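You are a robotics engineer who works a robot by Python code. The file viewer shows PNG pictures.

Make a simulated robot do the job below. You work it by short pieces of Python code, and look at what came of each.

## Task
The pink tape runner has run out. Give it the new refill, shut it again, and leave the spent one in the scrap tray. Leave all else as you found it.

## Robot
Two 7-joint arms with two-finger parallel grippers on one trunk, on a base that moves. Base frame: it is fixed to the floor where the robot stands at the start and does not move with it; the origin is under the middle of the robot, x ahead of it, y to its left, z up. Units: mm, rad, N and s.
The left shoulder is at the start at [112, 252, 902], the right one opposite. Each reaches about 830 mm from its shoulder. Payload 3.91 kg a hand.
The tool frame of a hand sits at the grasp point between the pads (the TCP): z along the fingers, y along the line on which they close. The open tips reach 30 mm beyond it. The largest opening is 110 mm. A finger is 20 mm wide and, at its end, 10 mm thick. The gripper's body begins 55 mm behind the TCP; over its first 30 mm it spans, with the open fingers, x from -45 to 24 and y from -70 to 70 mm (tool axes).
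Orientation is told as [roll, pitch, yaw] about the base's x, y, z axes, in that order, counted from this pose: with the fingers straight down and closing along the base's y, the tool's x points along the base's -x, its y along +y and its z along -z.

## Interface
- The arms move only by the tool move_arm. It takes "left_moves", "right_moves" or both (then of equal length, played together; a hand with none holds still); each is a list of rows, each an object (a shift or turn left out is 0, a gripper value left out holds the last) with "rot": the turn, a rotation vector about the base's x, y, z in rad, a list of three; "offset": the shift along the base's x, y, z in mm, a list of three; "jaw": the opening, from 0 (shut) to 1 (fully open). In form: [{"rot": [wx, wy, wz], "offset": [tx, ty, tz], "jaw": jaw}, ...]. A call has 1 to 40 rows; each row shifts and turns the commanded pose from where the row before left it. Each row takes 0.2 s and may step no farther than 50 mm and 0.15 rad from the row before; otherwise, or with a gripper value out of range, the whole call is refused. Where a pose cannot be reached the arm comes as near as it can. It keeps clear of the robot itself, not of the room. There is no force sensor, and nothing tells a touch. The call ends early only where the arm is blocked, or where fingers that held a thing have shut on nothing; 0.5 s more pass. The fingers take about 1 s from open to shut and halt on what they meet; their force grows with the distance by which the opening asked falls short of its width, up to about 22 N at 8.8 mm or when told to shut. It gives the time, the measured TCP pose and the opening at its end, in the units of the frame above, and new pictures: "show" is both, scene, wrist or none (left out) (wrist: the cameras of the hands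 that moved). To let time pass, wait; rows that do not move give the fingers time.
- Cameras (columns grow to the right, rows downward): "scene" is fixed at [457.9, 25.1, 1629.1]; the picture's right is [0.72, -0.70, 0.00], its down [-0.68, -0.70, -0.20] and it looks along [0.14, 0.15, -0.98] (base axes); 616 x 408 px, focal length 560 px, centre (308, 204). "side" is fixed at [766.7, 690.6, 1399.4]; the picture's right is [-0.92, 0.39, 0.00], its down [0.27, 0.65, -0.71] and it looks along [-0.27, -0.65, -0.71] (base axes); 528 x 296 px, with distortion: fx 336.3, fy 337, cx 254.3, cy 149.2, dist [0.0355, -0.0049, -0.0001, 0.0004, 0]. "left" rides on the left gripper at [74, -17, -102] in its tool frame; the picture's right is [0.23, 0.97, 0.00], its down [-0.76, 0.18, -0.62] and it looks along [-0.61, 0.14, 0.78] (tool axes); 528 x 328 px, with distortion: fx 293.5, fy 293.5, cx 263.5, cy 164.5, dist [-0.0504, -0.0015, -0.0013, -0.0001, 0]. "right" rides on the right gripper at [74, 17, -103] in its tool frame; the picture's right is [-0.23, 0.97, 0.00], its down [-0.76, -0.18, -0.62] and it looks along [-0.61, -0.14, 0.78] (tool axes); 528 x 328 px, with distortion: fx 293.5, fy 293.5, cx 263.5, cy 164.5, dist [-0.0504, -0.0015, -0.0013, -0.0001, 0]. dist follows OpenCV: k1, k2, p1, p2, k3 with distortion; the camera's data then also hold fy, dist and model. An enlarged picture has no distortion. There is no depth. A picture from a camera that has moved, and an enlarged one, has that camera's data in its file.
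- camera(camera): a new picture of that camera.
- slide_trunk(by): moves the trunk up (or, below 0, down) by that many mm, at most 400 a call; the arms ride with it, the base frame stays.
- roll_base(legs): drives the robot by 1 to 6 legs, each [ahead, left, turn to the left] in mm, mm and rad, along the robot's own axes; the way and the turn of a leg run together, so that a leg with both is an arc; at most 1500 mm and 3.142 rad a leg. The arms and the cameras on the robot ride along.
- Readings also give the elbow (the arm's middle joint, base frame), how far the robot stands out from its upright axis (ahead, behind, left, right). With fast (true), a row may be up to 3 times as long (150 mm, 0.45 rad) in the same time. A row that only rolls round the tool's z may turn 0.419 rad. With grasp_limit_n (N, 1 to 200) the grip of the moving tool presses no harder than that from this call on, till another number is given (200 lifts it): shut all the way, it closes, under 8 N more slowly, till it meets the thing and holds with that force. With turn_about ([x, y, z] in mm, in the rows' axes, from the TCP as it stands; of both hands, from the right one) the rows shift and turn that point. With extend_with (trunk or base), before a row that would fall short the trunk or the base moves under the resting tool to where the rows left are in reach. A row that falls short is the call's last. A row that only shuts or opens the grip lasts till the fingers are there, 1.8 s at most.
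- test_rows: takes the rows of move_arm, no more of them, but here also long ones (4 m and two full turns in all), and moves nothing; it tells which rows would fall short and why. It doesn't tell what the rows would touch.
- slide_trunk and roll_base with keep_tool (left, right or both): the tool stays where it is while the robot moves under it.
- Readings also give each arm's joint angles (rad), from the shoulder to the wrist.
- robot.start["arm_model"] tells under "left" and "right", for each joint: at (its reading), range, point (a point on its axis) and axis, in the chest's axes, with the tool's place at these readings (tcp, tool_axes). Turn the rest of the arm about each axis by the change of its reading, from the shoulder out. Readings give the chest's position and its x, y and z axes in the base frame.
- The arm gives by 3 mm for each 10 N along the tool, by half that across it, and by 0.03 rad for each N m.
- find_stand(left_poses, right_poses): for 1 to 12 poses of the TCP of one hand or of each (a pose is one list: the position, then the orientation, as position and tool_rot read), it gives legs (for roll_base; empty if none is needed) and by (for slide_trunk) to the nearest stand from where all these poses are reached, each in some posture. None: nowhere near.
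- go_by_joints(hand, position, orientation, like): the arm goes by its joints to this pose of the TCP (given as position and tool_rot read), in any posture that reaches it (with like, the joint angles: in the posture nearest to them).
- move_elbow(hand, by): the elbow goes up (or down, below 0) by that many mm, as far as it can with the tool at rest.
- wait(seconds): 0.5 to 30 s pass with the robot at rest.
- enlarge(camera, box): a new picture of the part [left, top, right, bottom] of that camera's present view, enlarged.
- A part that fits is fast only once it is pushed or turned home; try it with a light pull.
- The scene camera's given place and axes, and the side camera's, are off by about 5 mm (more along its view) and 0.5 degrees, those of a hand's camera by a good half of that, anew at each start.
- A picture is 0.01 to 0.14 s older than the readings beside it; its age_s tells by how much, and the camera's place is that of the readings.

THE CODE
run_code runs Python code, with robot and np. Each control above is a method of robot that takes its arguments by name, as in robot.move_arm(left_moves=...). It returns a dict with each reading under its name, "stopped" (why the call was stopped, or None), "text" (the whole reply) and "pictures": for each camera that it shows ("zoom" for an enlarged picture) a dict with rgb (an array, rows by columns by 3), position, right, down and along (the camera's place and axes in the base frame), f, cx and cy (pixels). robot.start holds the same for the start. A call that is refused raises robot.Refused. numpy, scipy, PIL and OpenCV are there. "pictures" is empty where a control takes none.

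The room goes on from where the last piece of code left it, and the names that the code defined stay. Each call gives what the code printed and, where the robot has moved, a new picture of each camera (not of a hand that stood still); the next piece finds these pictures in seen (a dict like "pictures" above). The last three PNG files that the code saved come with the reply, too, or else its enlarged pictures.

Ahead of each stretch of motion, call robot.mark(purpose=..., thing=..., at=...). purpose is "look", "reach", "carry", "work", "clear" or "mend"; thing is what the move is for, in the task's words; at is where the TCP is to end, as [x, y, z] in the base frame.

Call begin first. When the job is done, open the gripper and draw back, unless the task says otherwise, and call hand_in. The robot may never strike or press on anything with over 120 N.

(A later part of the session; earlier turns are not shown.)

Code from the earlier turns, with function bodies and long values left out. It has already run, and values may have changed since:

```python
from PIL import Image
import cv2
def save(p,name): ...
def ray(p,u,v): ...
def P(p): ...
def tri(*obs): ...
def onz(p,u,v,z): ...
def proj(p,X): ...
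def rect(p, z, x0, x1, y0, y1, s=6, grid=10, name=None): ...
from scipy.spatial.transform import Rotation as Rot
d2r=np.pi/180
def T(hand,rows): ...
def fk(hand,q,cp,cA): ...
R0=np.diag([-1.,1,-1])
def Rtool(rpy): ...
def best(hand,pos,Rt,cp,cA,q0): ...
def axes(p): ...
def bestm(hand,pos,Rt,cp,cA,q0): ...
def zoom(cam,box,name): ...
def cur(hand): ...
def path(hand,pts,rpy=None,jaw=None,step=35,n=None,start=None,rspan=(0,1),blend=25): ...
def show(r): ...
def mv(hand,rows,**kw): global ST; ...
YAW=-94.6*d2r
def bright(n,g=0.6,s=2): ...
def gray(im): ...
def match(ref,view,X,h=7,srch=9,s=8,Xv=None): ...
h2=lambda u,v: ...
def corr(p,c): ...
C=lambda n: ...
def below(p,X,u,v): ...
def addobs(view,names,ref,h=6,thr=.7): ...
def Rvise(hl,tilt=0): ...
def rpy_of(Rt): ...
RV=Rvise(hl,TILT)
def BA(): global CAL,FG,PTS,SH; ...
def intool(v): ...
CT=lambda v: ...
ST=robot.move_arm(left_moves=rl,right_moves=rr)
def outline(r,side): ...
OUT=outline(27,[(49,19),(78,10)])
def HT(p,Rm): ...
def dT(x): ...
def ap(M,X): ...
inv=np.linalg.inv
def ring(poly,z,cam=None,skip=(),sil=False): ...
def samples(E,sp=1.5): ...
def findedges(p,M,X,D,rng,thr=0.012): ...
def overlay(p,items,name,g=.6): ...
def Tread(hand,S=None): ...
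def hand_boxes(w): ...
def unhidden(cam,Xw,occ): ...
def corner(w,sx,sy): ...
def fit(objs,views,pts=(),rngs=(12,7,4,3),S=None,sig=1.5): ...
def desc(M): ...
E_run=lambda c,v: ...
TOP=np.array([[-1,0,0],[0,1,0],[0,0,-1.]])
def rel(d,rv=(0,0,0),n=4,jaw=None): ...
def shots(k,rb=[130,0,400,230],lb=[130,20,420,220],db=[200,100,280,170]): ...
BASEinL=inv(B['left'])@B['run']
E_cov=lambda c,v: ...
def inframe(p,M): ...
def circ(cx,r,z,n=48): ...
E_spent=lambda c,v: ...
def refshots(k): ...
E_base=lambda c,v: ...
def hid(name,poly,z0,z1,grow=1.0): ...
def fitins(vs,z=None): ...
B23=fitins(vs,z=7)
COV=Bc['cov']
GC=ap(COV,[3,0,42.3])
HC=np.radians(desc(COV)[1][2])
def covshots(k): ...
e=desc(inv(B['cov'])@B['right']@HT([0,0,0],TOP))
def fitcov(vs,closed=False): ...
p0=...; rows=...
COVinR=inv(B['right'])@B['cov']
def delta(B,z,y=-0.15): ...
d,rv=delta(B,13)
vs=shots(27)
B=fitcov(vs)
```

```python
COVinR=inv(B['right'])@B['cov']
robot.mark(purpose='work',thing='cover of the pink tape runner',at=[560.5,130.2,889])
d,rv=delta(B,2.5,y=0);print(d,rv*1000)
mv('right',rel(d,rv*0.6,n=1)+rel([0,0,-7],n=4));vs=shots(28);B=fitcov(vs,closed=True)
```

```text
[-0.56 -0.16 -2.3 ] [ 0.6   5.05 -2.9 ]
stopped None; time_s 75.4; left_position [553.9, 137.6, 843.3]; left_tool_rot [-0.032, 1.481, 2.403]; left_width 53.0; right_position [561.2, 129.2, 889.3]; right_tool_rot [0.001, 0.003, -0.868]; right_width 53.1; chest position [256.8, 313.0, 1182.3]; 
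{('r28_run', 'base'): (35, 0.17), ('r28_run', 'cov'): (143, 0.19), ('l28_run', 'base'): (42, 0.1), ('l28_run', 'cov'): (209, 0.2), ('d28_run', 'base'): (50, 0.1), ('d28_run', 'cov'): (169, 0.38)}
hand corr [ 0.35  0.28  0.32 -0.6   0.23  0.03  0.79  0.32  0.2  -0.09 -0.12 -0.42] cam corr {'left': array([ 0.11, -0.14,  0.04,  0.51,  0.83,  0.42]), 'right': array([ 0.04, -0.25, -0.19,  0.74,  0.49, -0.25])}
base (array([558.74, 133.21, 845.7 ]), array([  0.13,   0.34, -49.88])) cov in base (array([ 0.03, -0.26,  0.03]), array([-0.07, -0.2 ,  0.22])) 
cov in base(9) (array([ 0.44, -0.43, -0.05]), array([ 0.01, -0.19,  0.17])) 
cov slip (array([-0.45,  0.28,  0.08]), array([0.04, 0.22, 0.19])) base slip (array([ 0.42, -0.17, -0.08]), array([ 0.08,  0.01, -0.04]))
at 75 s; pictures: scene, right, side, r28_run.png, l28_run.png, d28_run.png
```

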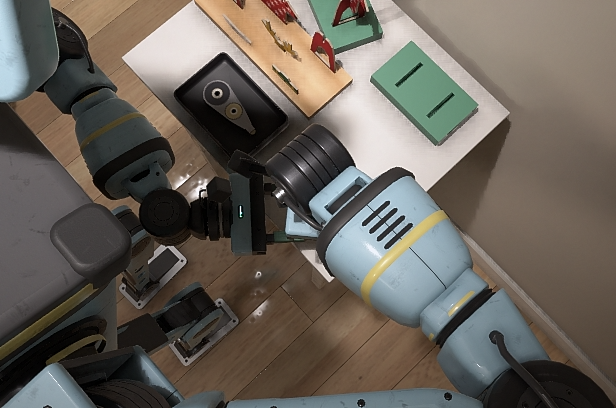

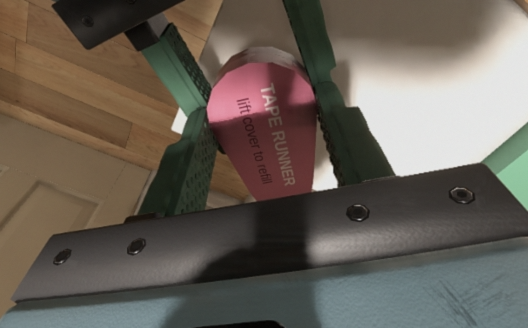

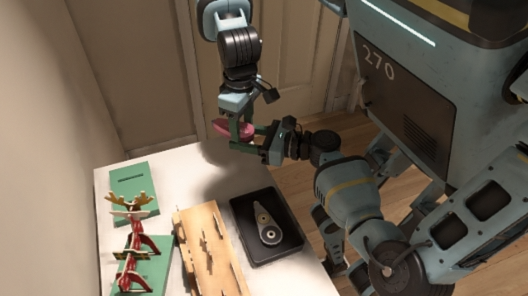

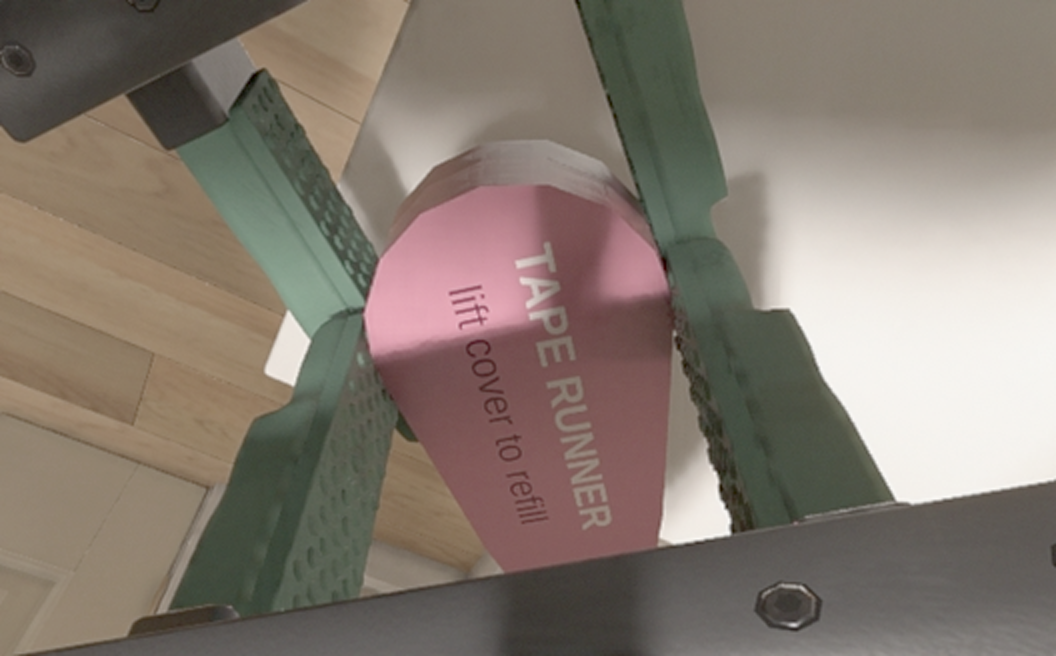

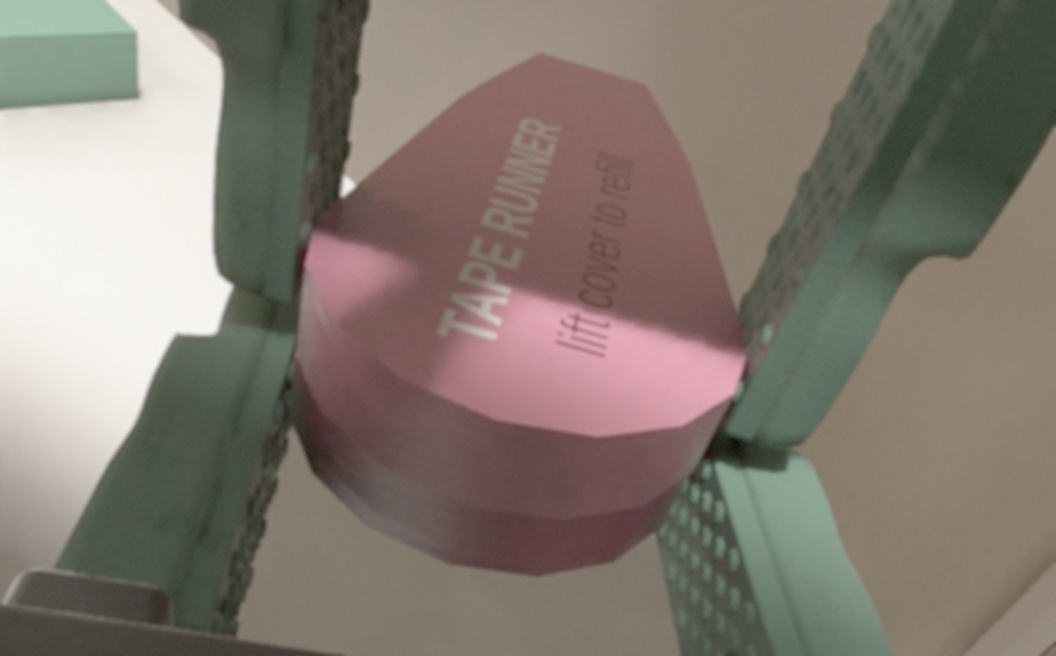

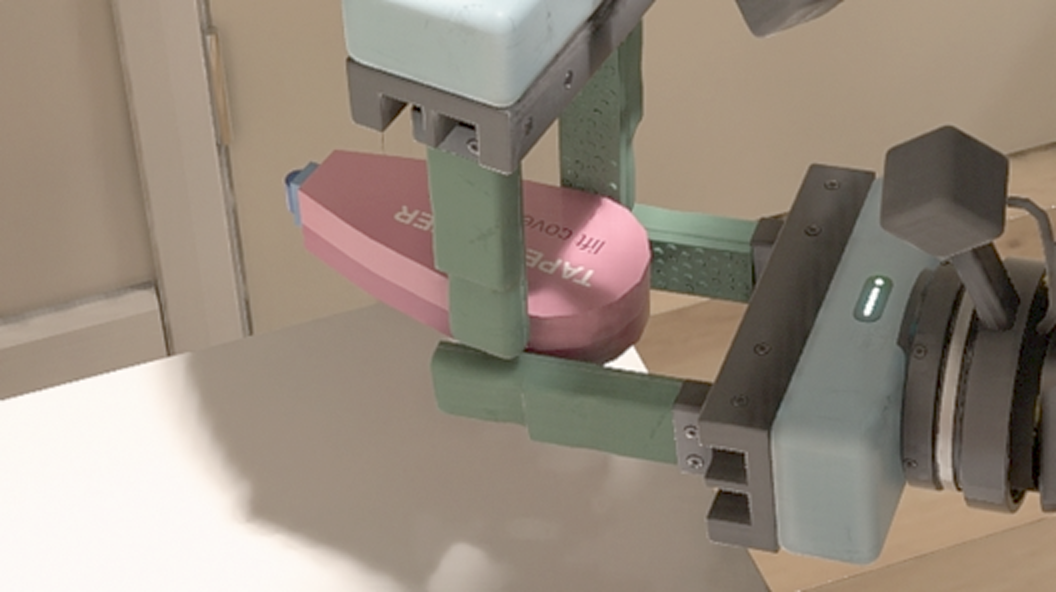

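```python
mv('right',rel([0,0,6.0],n=4));vs=shots(29);B=fitcov(vs,closed=True)
```

```text
stopped None; time_s 76.4; left_position [553.5, 136.1, 847.1]; left_tool_rot [-0.02, 1.488, 2.41]; left_width 53.0; right_position [560.5, 130.1, 892.3]; right_tool_rot [0.001, 0.002, -0.87]; right_width 53.1; chest position [256.8, 313.0, 1182.3]; 
{('r29_run', 'base'): (35, 0.19), ('r29_run', 'cov'): (148, 0.19), ('l29_run', 'base'): (42, 0.19), ('l29_run', 'cov'): (207, 0.21), ('d29_run', 'base'): (49, 0.01), ('d29_run', 'cov'): (167, 0.25)}
hand corr [ 0.03 -0.16  0.02 -0.21 -0.18  0.02  0.02 -0.19 -0.14  0.03 -0.47 -0.27] cam corr {'left': array([-0.05, -0.02, -0.01, -0.15, -0.04,  0.11]), 'right': array([-0.06,  0.03, -0.05, -0.57,  0.03, -0.17])}
base (array([558.29, 132.54, 849.19]), array([ -0.  ,  -0.07, -49.97])) cov in base (array([-0.07, -0.19,  0.07]), array([0.09, 0.07, 0.09])) 
cov in base(9) (array([ 0.09, -0.21, -0.08]), array([0.04, 0.05, 0.22])) 
cov slip (array([-0.  ,  0.04,  0.27]), array([0.08, 0.15, 0.1 ])) base slip (array([ 0.16, -0.02, -0.15]), array([-0.05, -0.02,  0.12]))
at 76 s; pictures: scene, right, left, side, r29_run.png, l29_run.png, d29_run.png
```

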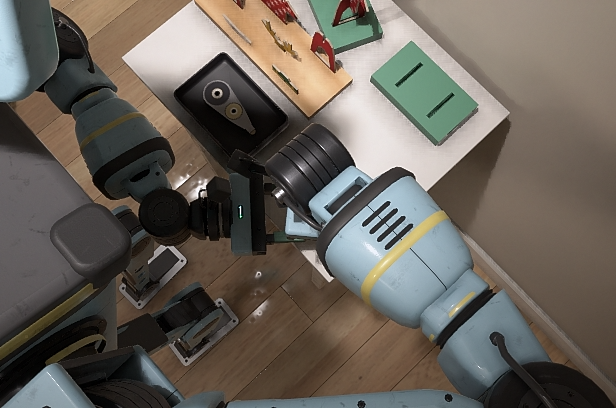

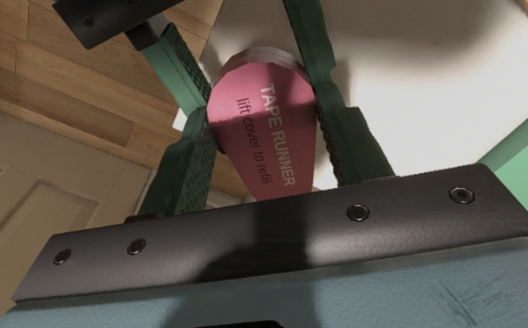

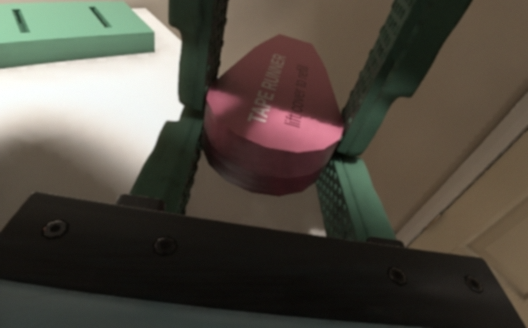

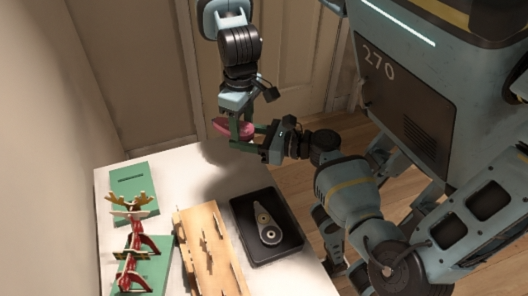

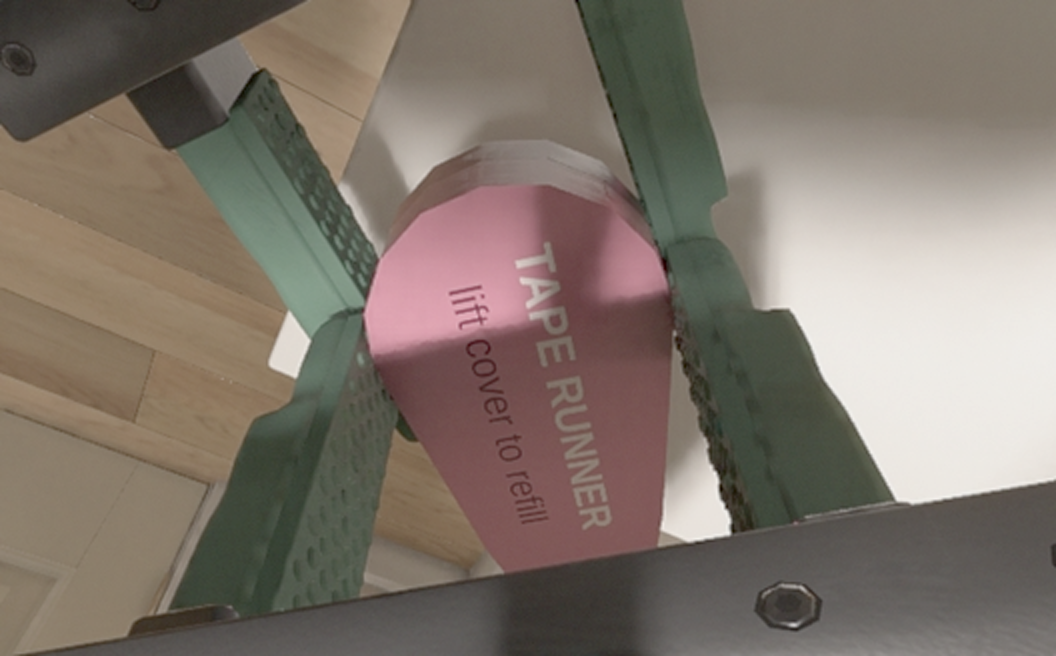

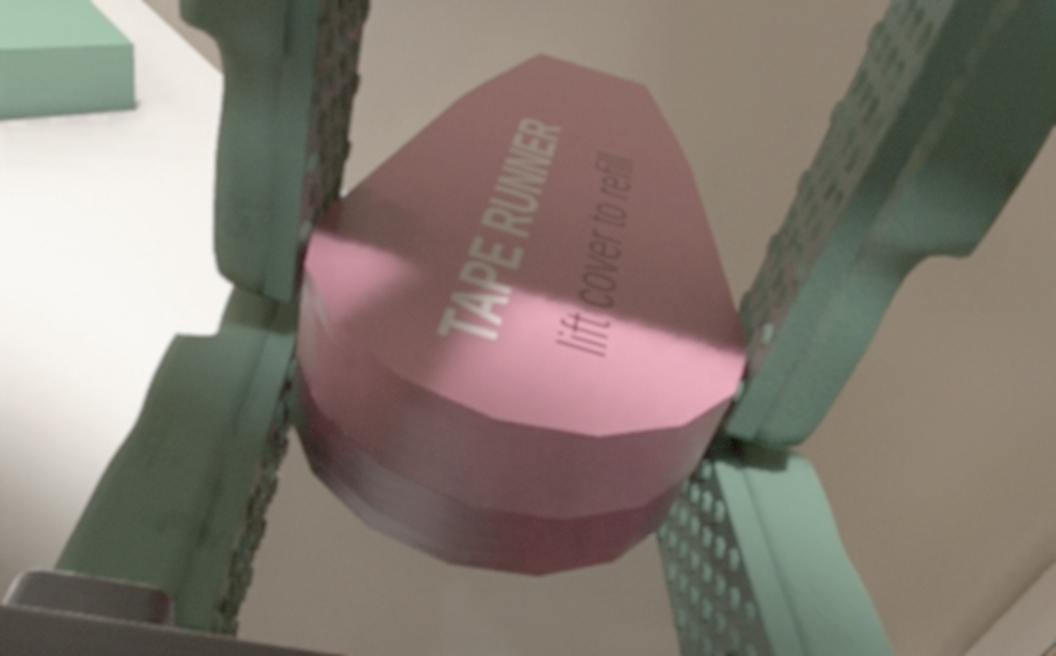

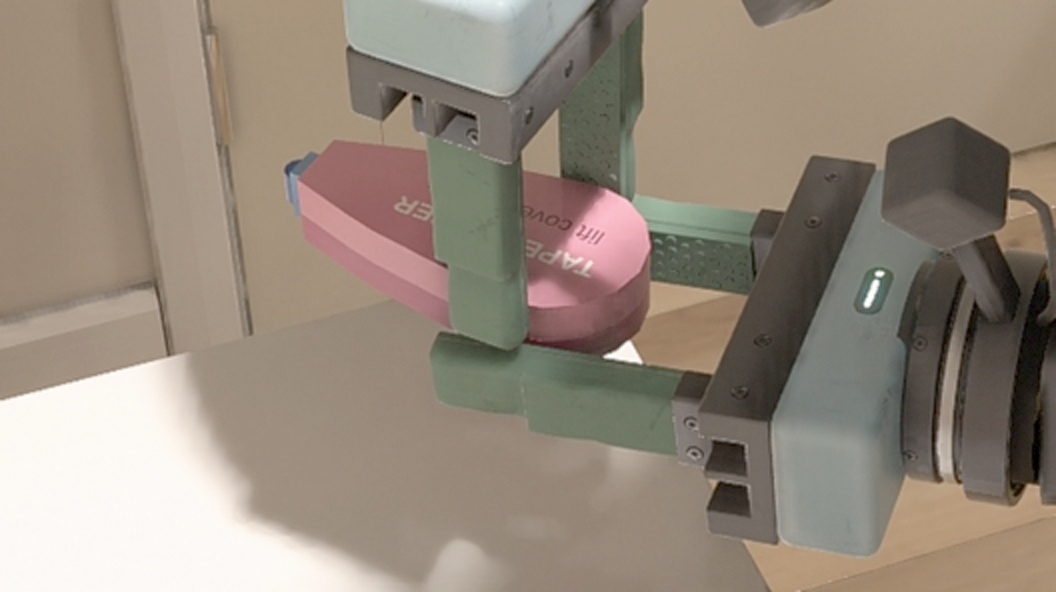

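```python
RUNinR=inv(B['right'])@B['cov']
robot.mark(purpose='clear',thing='base of the pink tape runner',at=[485,245,890])
pl=np.array(ST['left_position'])
mv('left',[{'jaw':0.72}])
vs=shots(30)
B=fit({'run':(Tread('right')@RUNinR,E_run,[1,1,1,15,15,15])},vs,rngs=(8,5,3));print(desc(B['run']),desc(inv(RUNinR)@inv(B['right'])@B['run']))
```

```text
stopped None; time_s 77.0; left_position [554.7, 136.4, 846.2]; left_tool_rot [-0.023, 1.485, 2.407]; left_width 78.7; right_position [560.5, 130.1, 892.6]; right_tool_rot [0.003, 0.003, -0.868]; right_width 53.1; chest position [256.8, 313.0, 1182.3]; 
{('r30_run', 'run'): (178, 0.17), ('l30_run', 'run'): (250, 0.35), ('d30_run', 'run'): (238, 0.24)}
hand corr [ 0.12  0.28 -0.14  0.    0.41  0.11 -0.13  0.11 -0.22  0.22 -0.26  0.01] cam corr {'left': array([ 0.1 ,  0.01, -0.07,  0.36,  0.31,  0.14]), 'right': array([ 0.04,  0.07, -0.05, -0.52,  0.02, -0.08])}
(array([558.61, 132.76, 849.71]), array([  0.34,   0.27, -49.98])) (array([-0.01,  0.2 ,  0.08]), array([ 0.15,  0.2 , -0.2 ]))
at 77 s; pictures: scene, left, side, r30_run.png, l30_run.png, d30_run.png
```

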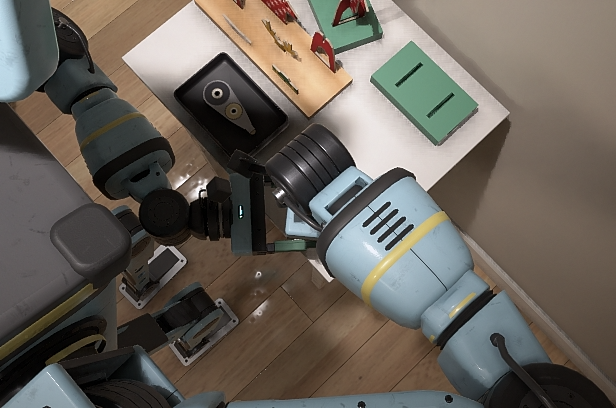

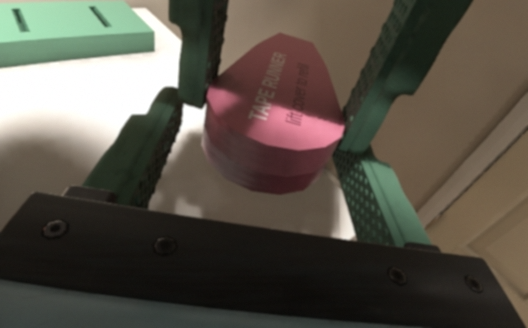

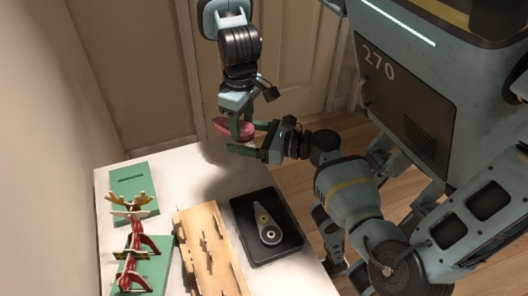

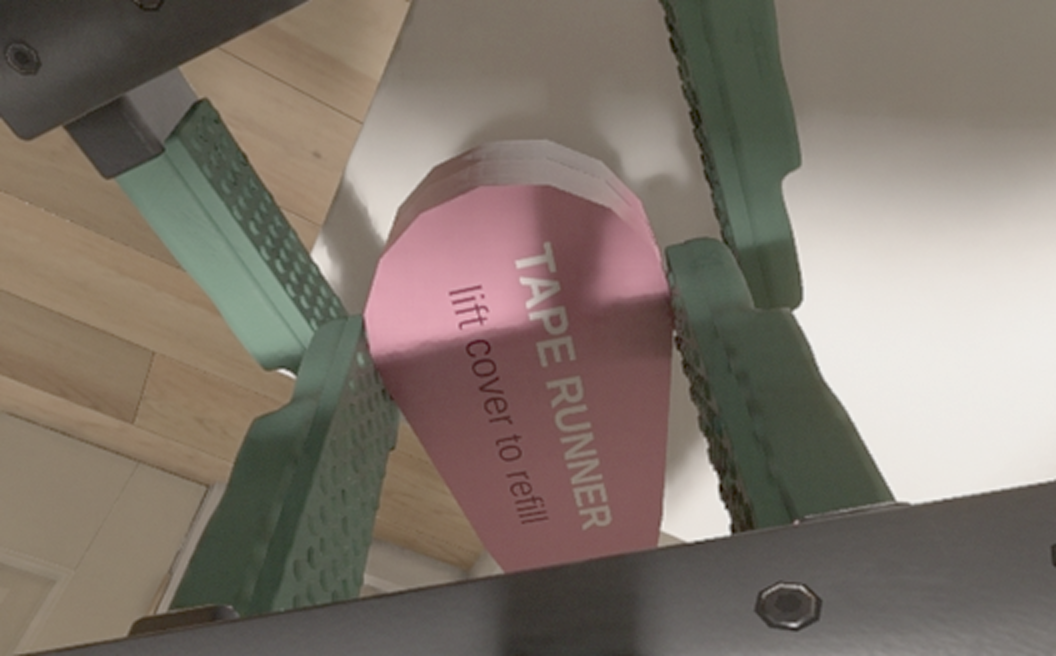

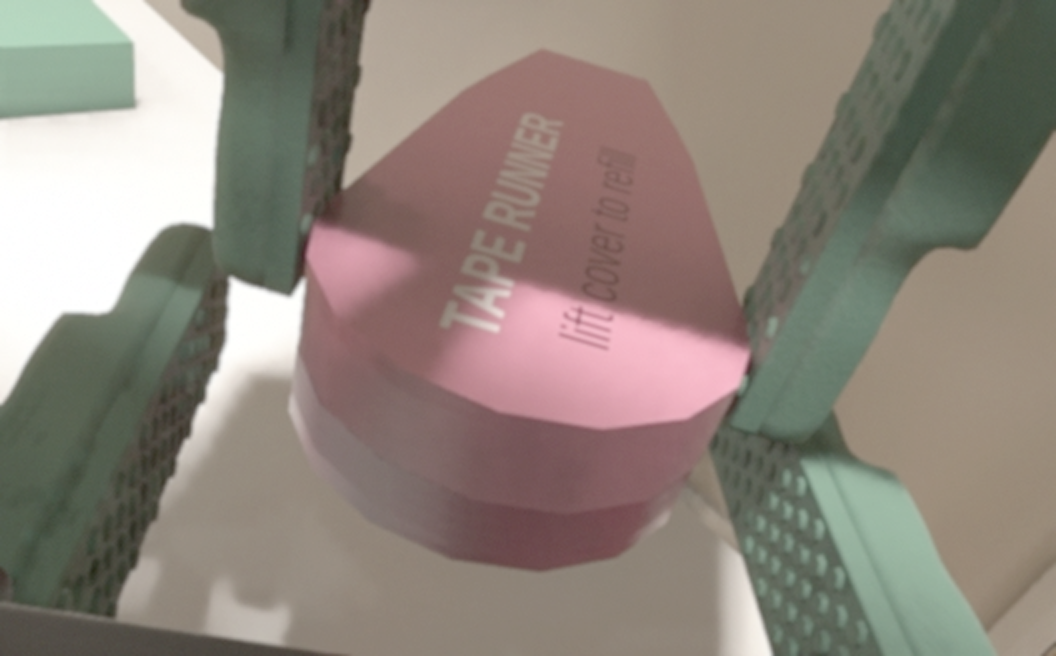

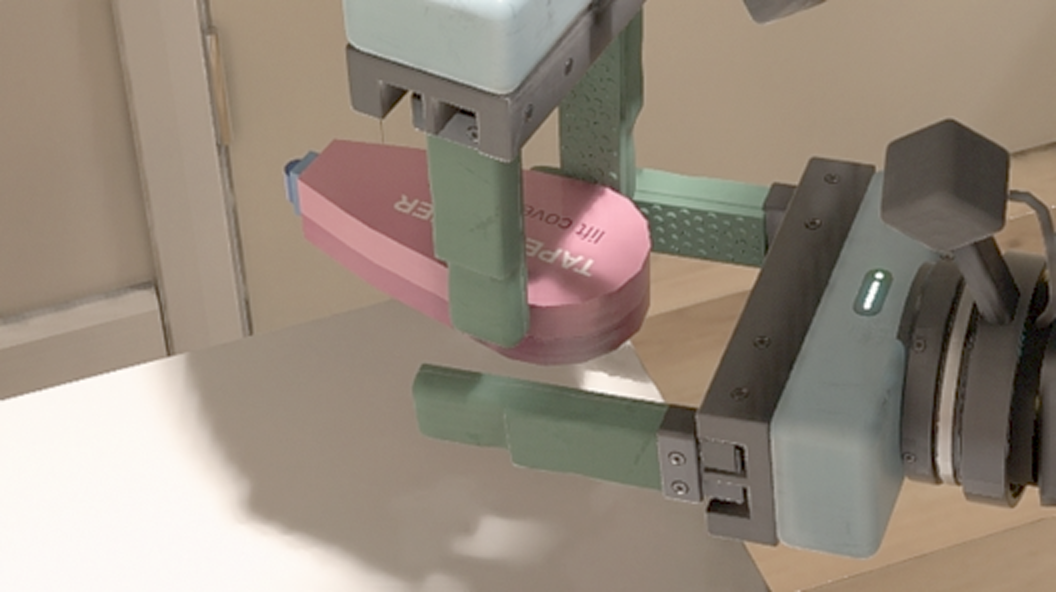

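```python
pl=np.array(ST['left_position'])
rl=path('left',[pl-82*RV[:,2],[485,245,890]],Rot.from_matrix(Rvise(-48*d2r,8*d2r)@R0.T),n=8,blend=18,rspan=(.5,1))
t=robot.test_rows(left_moves=rl)['text'];print(t)
if t.startswith('every'):
    mv('left',rl)
    HOME=HT([609.4,154,780.8],Rot.from_euler('z',YAW).as_matrix());Tg=HOME@inv(RUNinR);g=Tg[:3,3]
    robot.mark(purpose='carry',thing='pink tape runner',at=[float(v) for v in g])
    rows=path('right',[g+[0,0,32],g+[0,0,7]],rpy_of(Tg[:3,:3]),n=11,blend=15,rspan=(0,.85))
    mv('right',rows)
    vs=shots(31,lb=[170,50,310,160],db=[195,125,260,177])
    B=fit({'run':(Tread('right')@RUNinR,E_run,[1,1,1,15,15,15])},vs,rngs=(8,5,3));print(desc(B['run']),desc(inv(RUNinR)@inv(B['right'])@B['run']))
```

```text
every row is in reach
stopped None; time_s 78.9; left_position [483.2, 244.7, 889.9]; left_tool_rot [-0.009, 1.434, 2.292]; left_width 78.7; right_position [561.5, 129.1, 893.0]; right_tool_rot [0.003, 0.003, -0.868]; right_width 53.1; chest position [256.7, 313.1, 1182.6]; 
stopped None; time_s 81.5; left_position [482.2, 243.7, 890.6]; left_tool_rot [-0.012, 1.434, 2.294]; left_width 78.7; right_position [608.1, 151.4, 832.4]; right_tool_rot [-0.002, 0.006, -1.653]; right_width 53.1; chest position [257.0, 313.0, 1181.9]; 
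{('r31_run', 'run'): (184, 0.17), ('l31_run', 'run'): (218, 0.33), ('d31_run', 'run'): (177, 0.21)}
hand corr [-0.11  0.08  0.77 -0.29  0.21  0.72  0.45 -0.13 -0.07  0.17 -0.23 -0.23] cam corr {'left': array([ 0.02, -0.13,  0.35,  0.52, -0.13,  0.77]), 'right': array([-0.07, -0.09, -0.16,  0.05, -0.18, -0.27])}
(array([608.12, 155.64, 789.17]), array([ -0.21,   0.42, -94.77])) (array([-0.25,  0.04, -0.13]), array([-0.12,  0.17, -0.03]))
at 82 s; pictures: scene, right, left, side, r31_run.png, l31_run.png, d31_run.png
```

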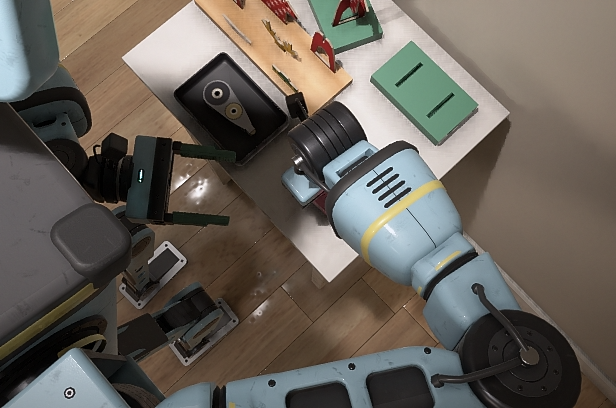

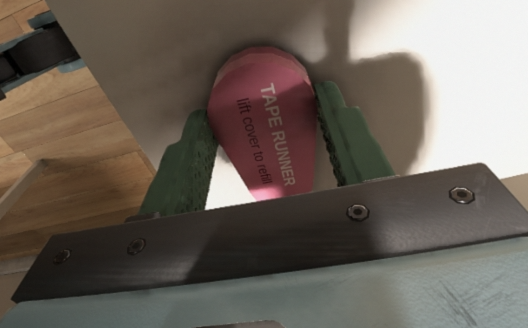

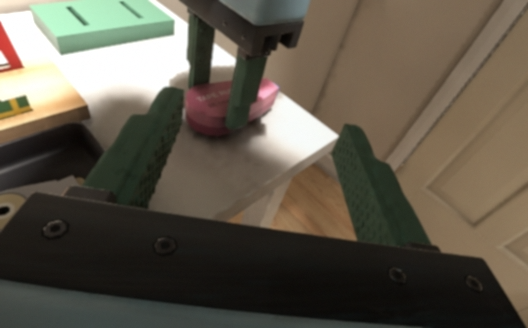

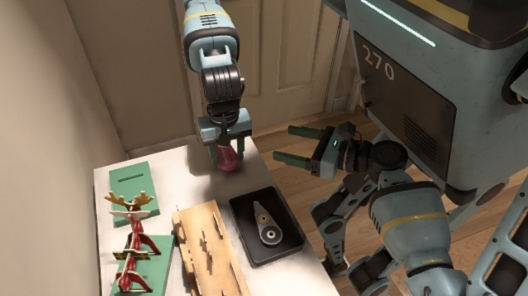

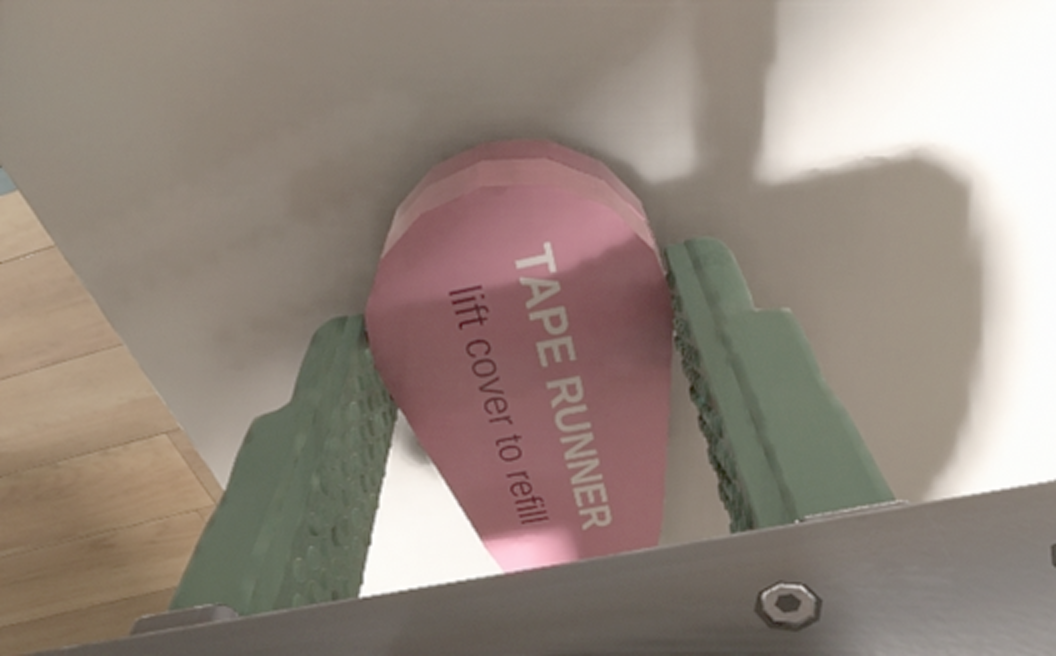

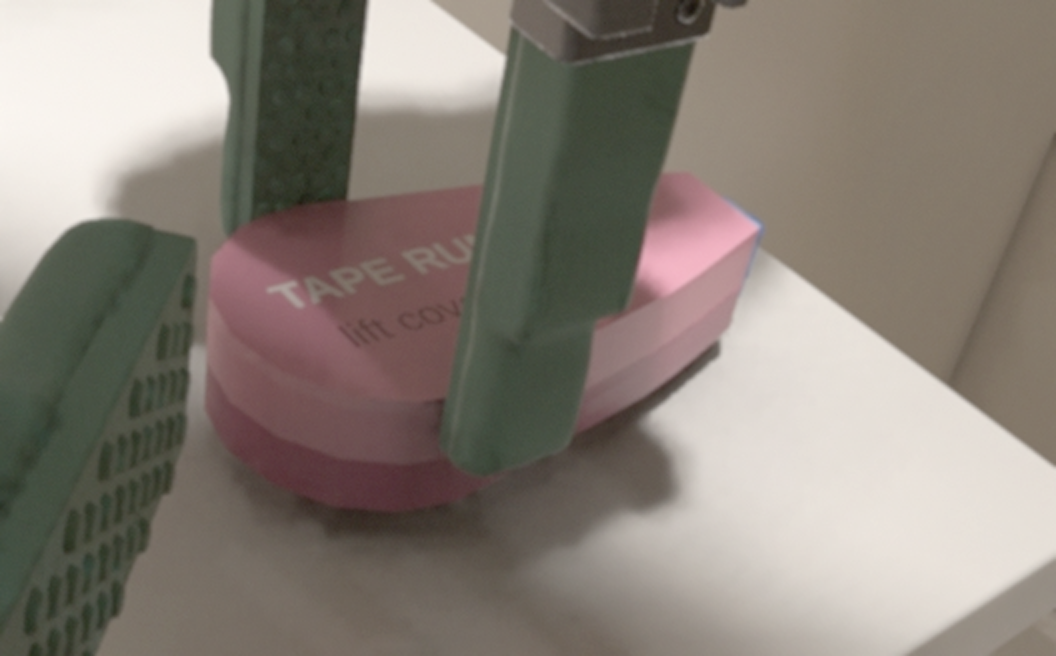

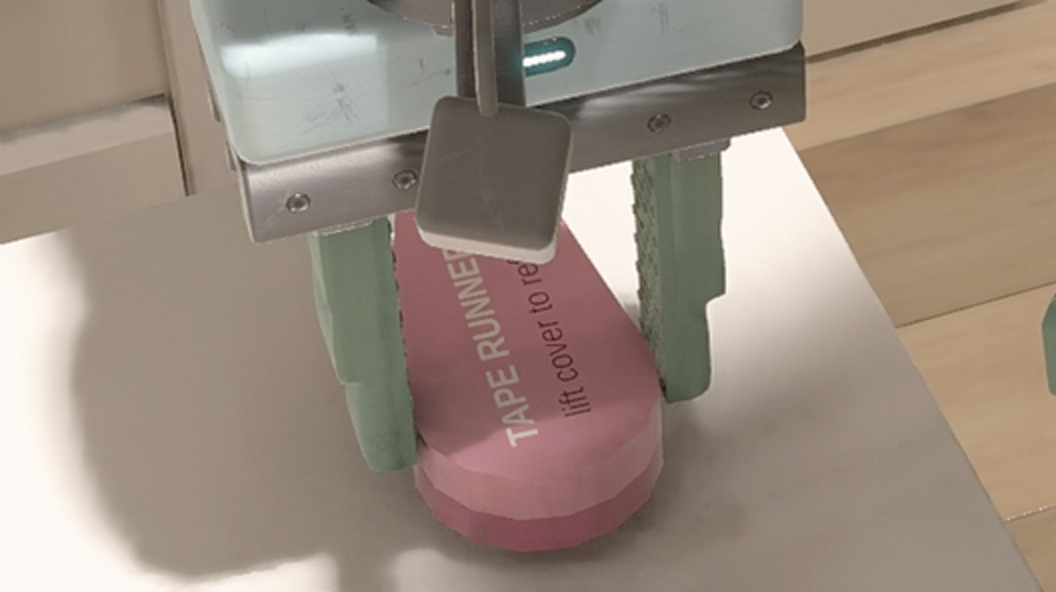

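```python
mv('right',rel([0,0,-8.6],n=3))
robot.mark(purpose='clear',thing='pink tape runner',at=[620,-20,940])
mv('right',[{'jaw':0.8}])
p0=np.array(ST['right_position'])
rows=path('right',[p0+[0,0,70],[620,-20,940]],n=10,blend=30)
t=robot.test_rows(right_moves=rows)['text'];print(t)
if t.startswith('every'): mv('right',rows)
zoom('scene',[290,150,390,250],'s32_run');zoom('side',[205,132,250,180],'d32_run');zoom('left',[170,60,310,160],'l32_run')
B=fit({'base':(HOME,lambda c,v:ring(OUT,0,c),[2,2,1,3,3,15]),'cov':(HOME,E_cov,[2,2,2,15,15,15])},['s32_run','d32_run','l32_run'],rngs=(12,7,4,3));print(desc(B['cov']),desc(inv(B['base'])@B['cov']))
zoom('scene',[150,0,520,290],'s32_all');bright('s32_all',.8);bright('l32_run')
a=[np.asarray(robot.start['pictures'][c]['rgb']) for c in('scene','side')];b=[np.asarray(robot.camera(camera=c)['pictures'][c]['rgb']) for c in('scene','side')]
top=np.concatenate([a[0][0:290,130:520],b[0][0:290,130:520]],1);bot=np.concatenate([a[1][120:296,80:340],b[1][120:296,80:340]],1)
Image.fromarray(np.concatenate([cv2.resize(top.astype(np.uint8),(1170,435)),cv2.resize(bot.astype(np.uint8),(1170,396))],0)).save('before_after.png')
```

```text
stopped None; time_s 82.3; left_position [482.2, 243.7, 890.5]; left_tool_rot [-0.012, 1.434, 2.294]; left_width 78.7; right_position [608.2, 152.1, 824.3]; right_tool_rot [-0.002, 0.004, -1.653]; right_width 53.1; chest position [256.9, 313.0, 1182.0]; 
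stopped None; time_s 83.1; left_position [482.1, 243.7, 890.5]; left_tool_rot [-0.012, 1.434, 2.294]; left_width 78.7; right_position [607.4, 152.8, 823.2]; right_tool_rot [0.0, 0.004, -1.653]; right_width 87.9; chest position [256.9, 313.0, 1181.9]; 
every row is in reach
stopped None; time_s 85.5; left_position [482.2, 243.7, 890.5]; left_tool_rot [-0.012, 1.434, 2.294]; left_width 78.7; right_position [620.4, -19.8, 942.5]; right_tool_rot [0.0, 0.006, -1.653]; right_width 87.9; chest position [256.8, 313.0, 1182.4]; 
{('s32_run', 'base'): (53, 0.21), ('s32_run', 'cov'): (228, 0.17), ('d32_run', 'base'): (49, 0.12), ('d32_run', 'cov'): (223, 0.18), ('l32_run', 'base'): (88, 0.19), ('l32_run', 'cov'): (254, 0.2)}
hand corr [ 0.1  -0.02  0.33 -0.56  0.23  0.12  0.   -0.    0.   -0.   -0.    0.  ] cam corr {'left': array([ 0.  , -0.09,  0.1 ,  0.38,  0.39,  0.46]), 'right': array([ 0., -0.,  0.,  0.,  0., -0.])}
(array([608.87, 155.32, 780.84]), array([ -0.1 ,  -0.04, -94.9 ])) (array([ 0.11, -0.17, -0.04]), array([-0.09,  0.03,  0.25]))
at 86 s; pictures: scene, right, side, s32_all.png, l32_run.png, before_after.png
```

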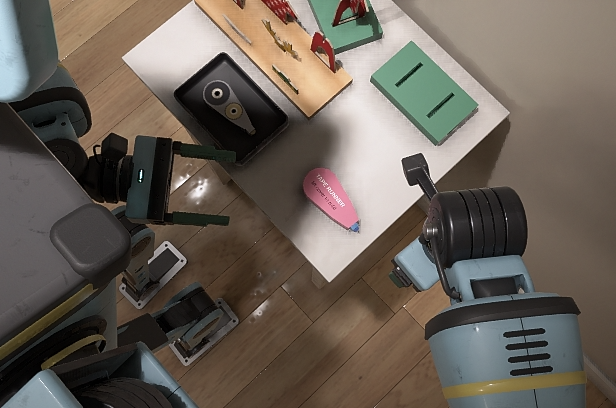

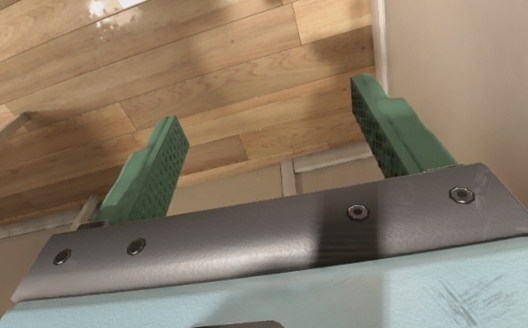

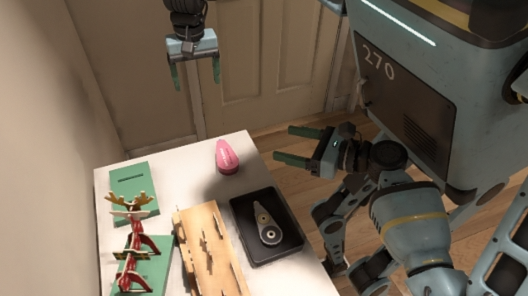

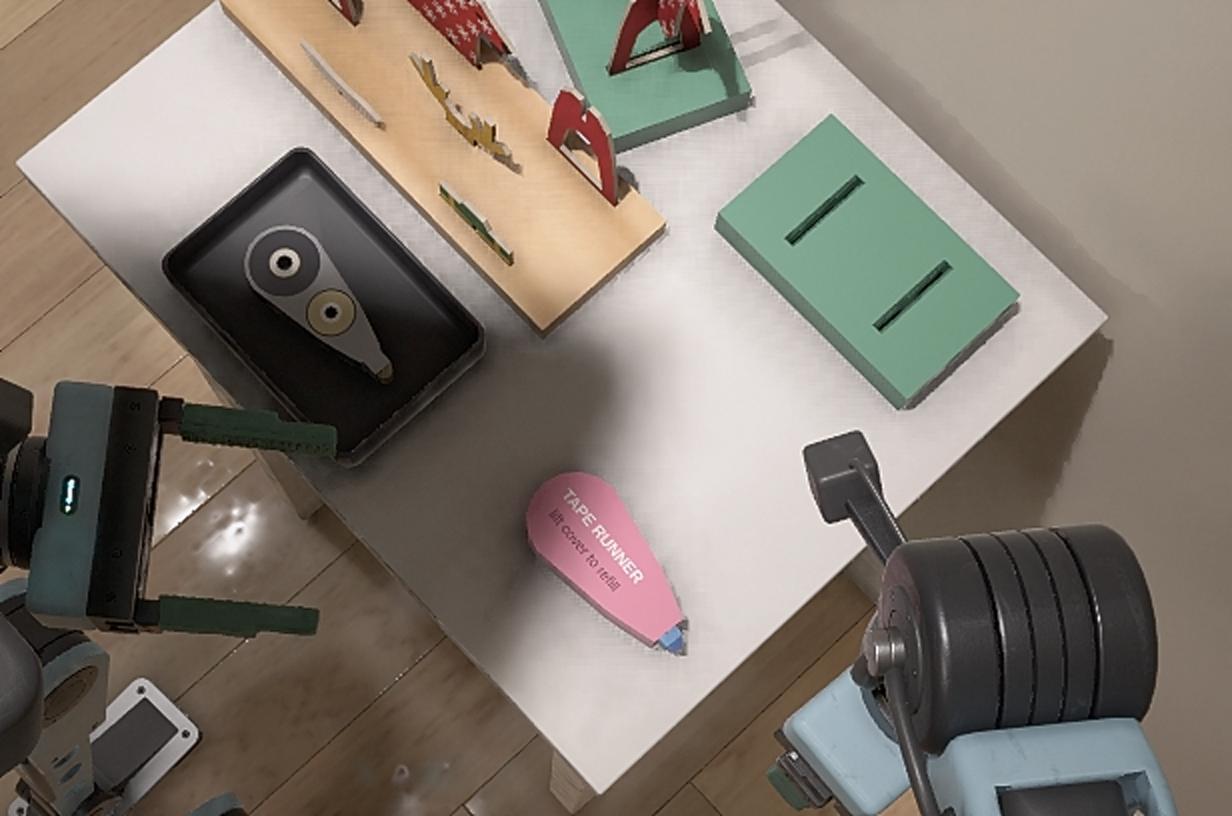

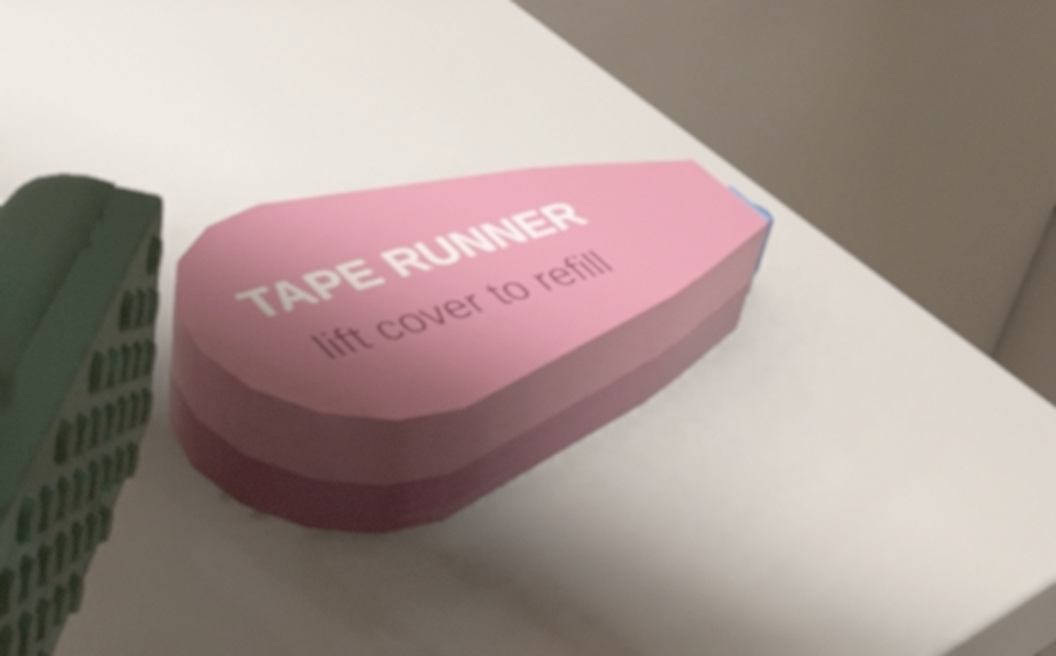

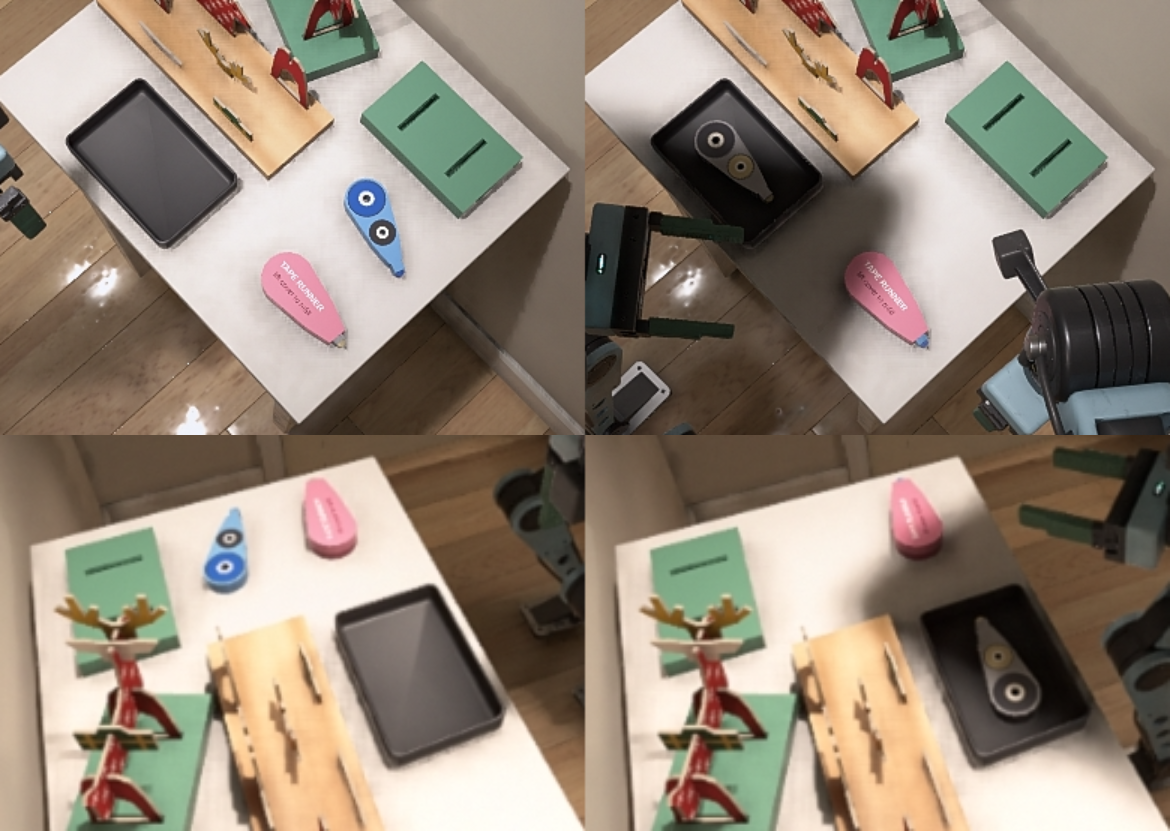

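Request:
hand_in()

```text
Handed in.
```

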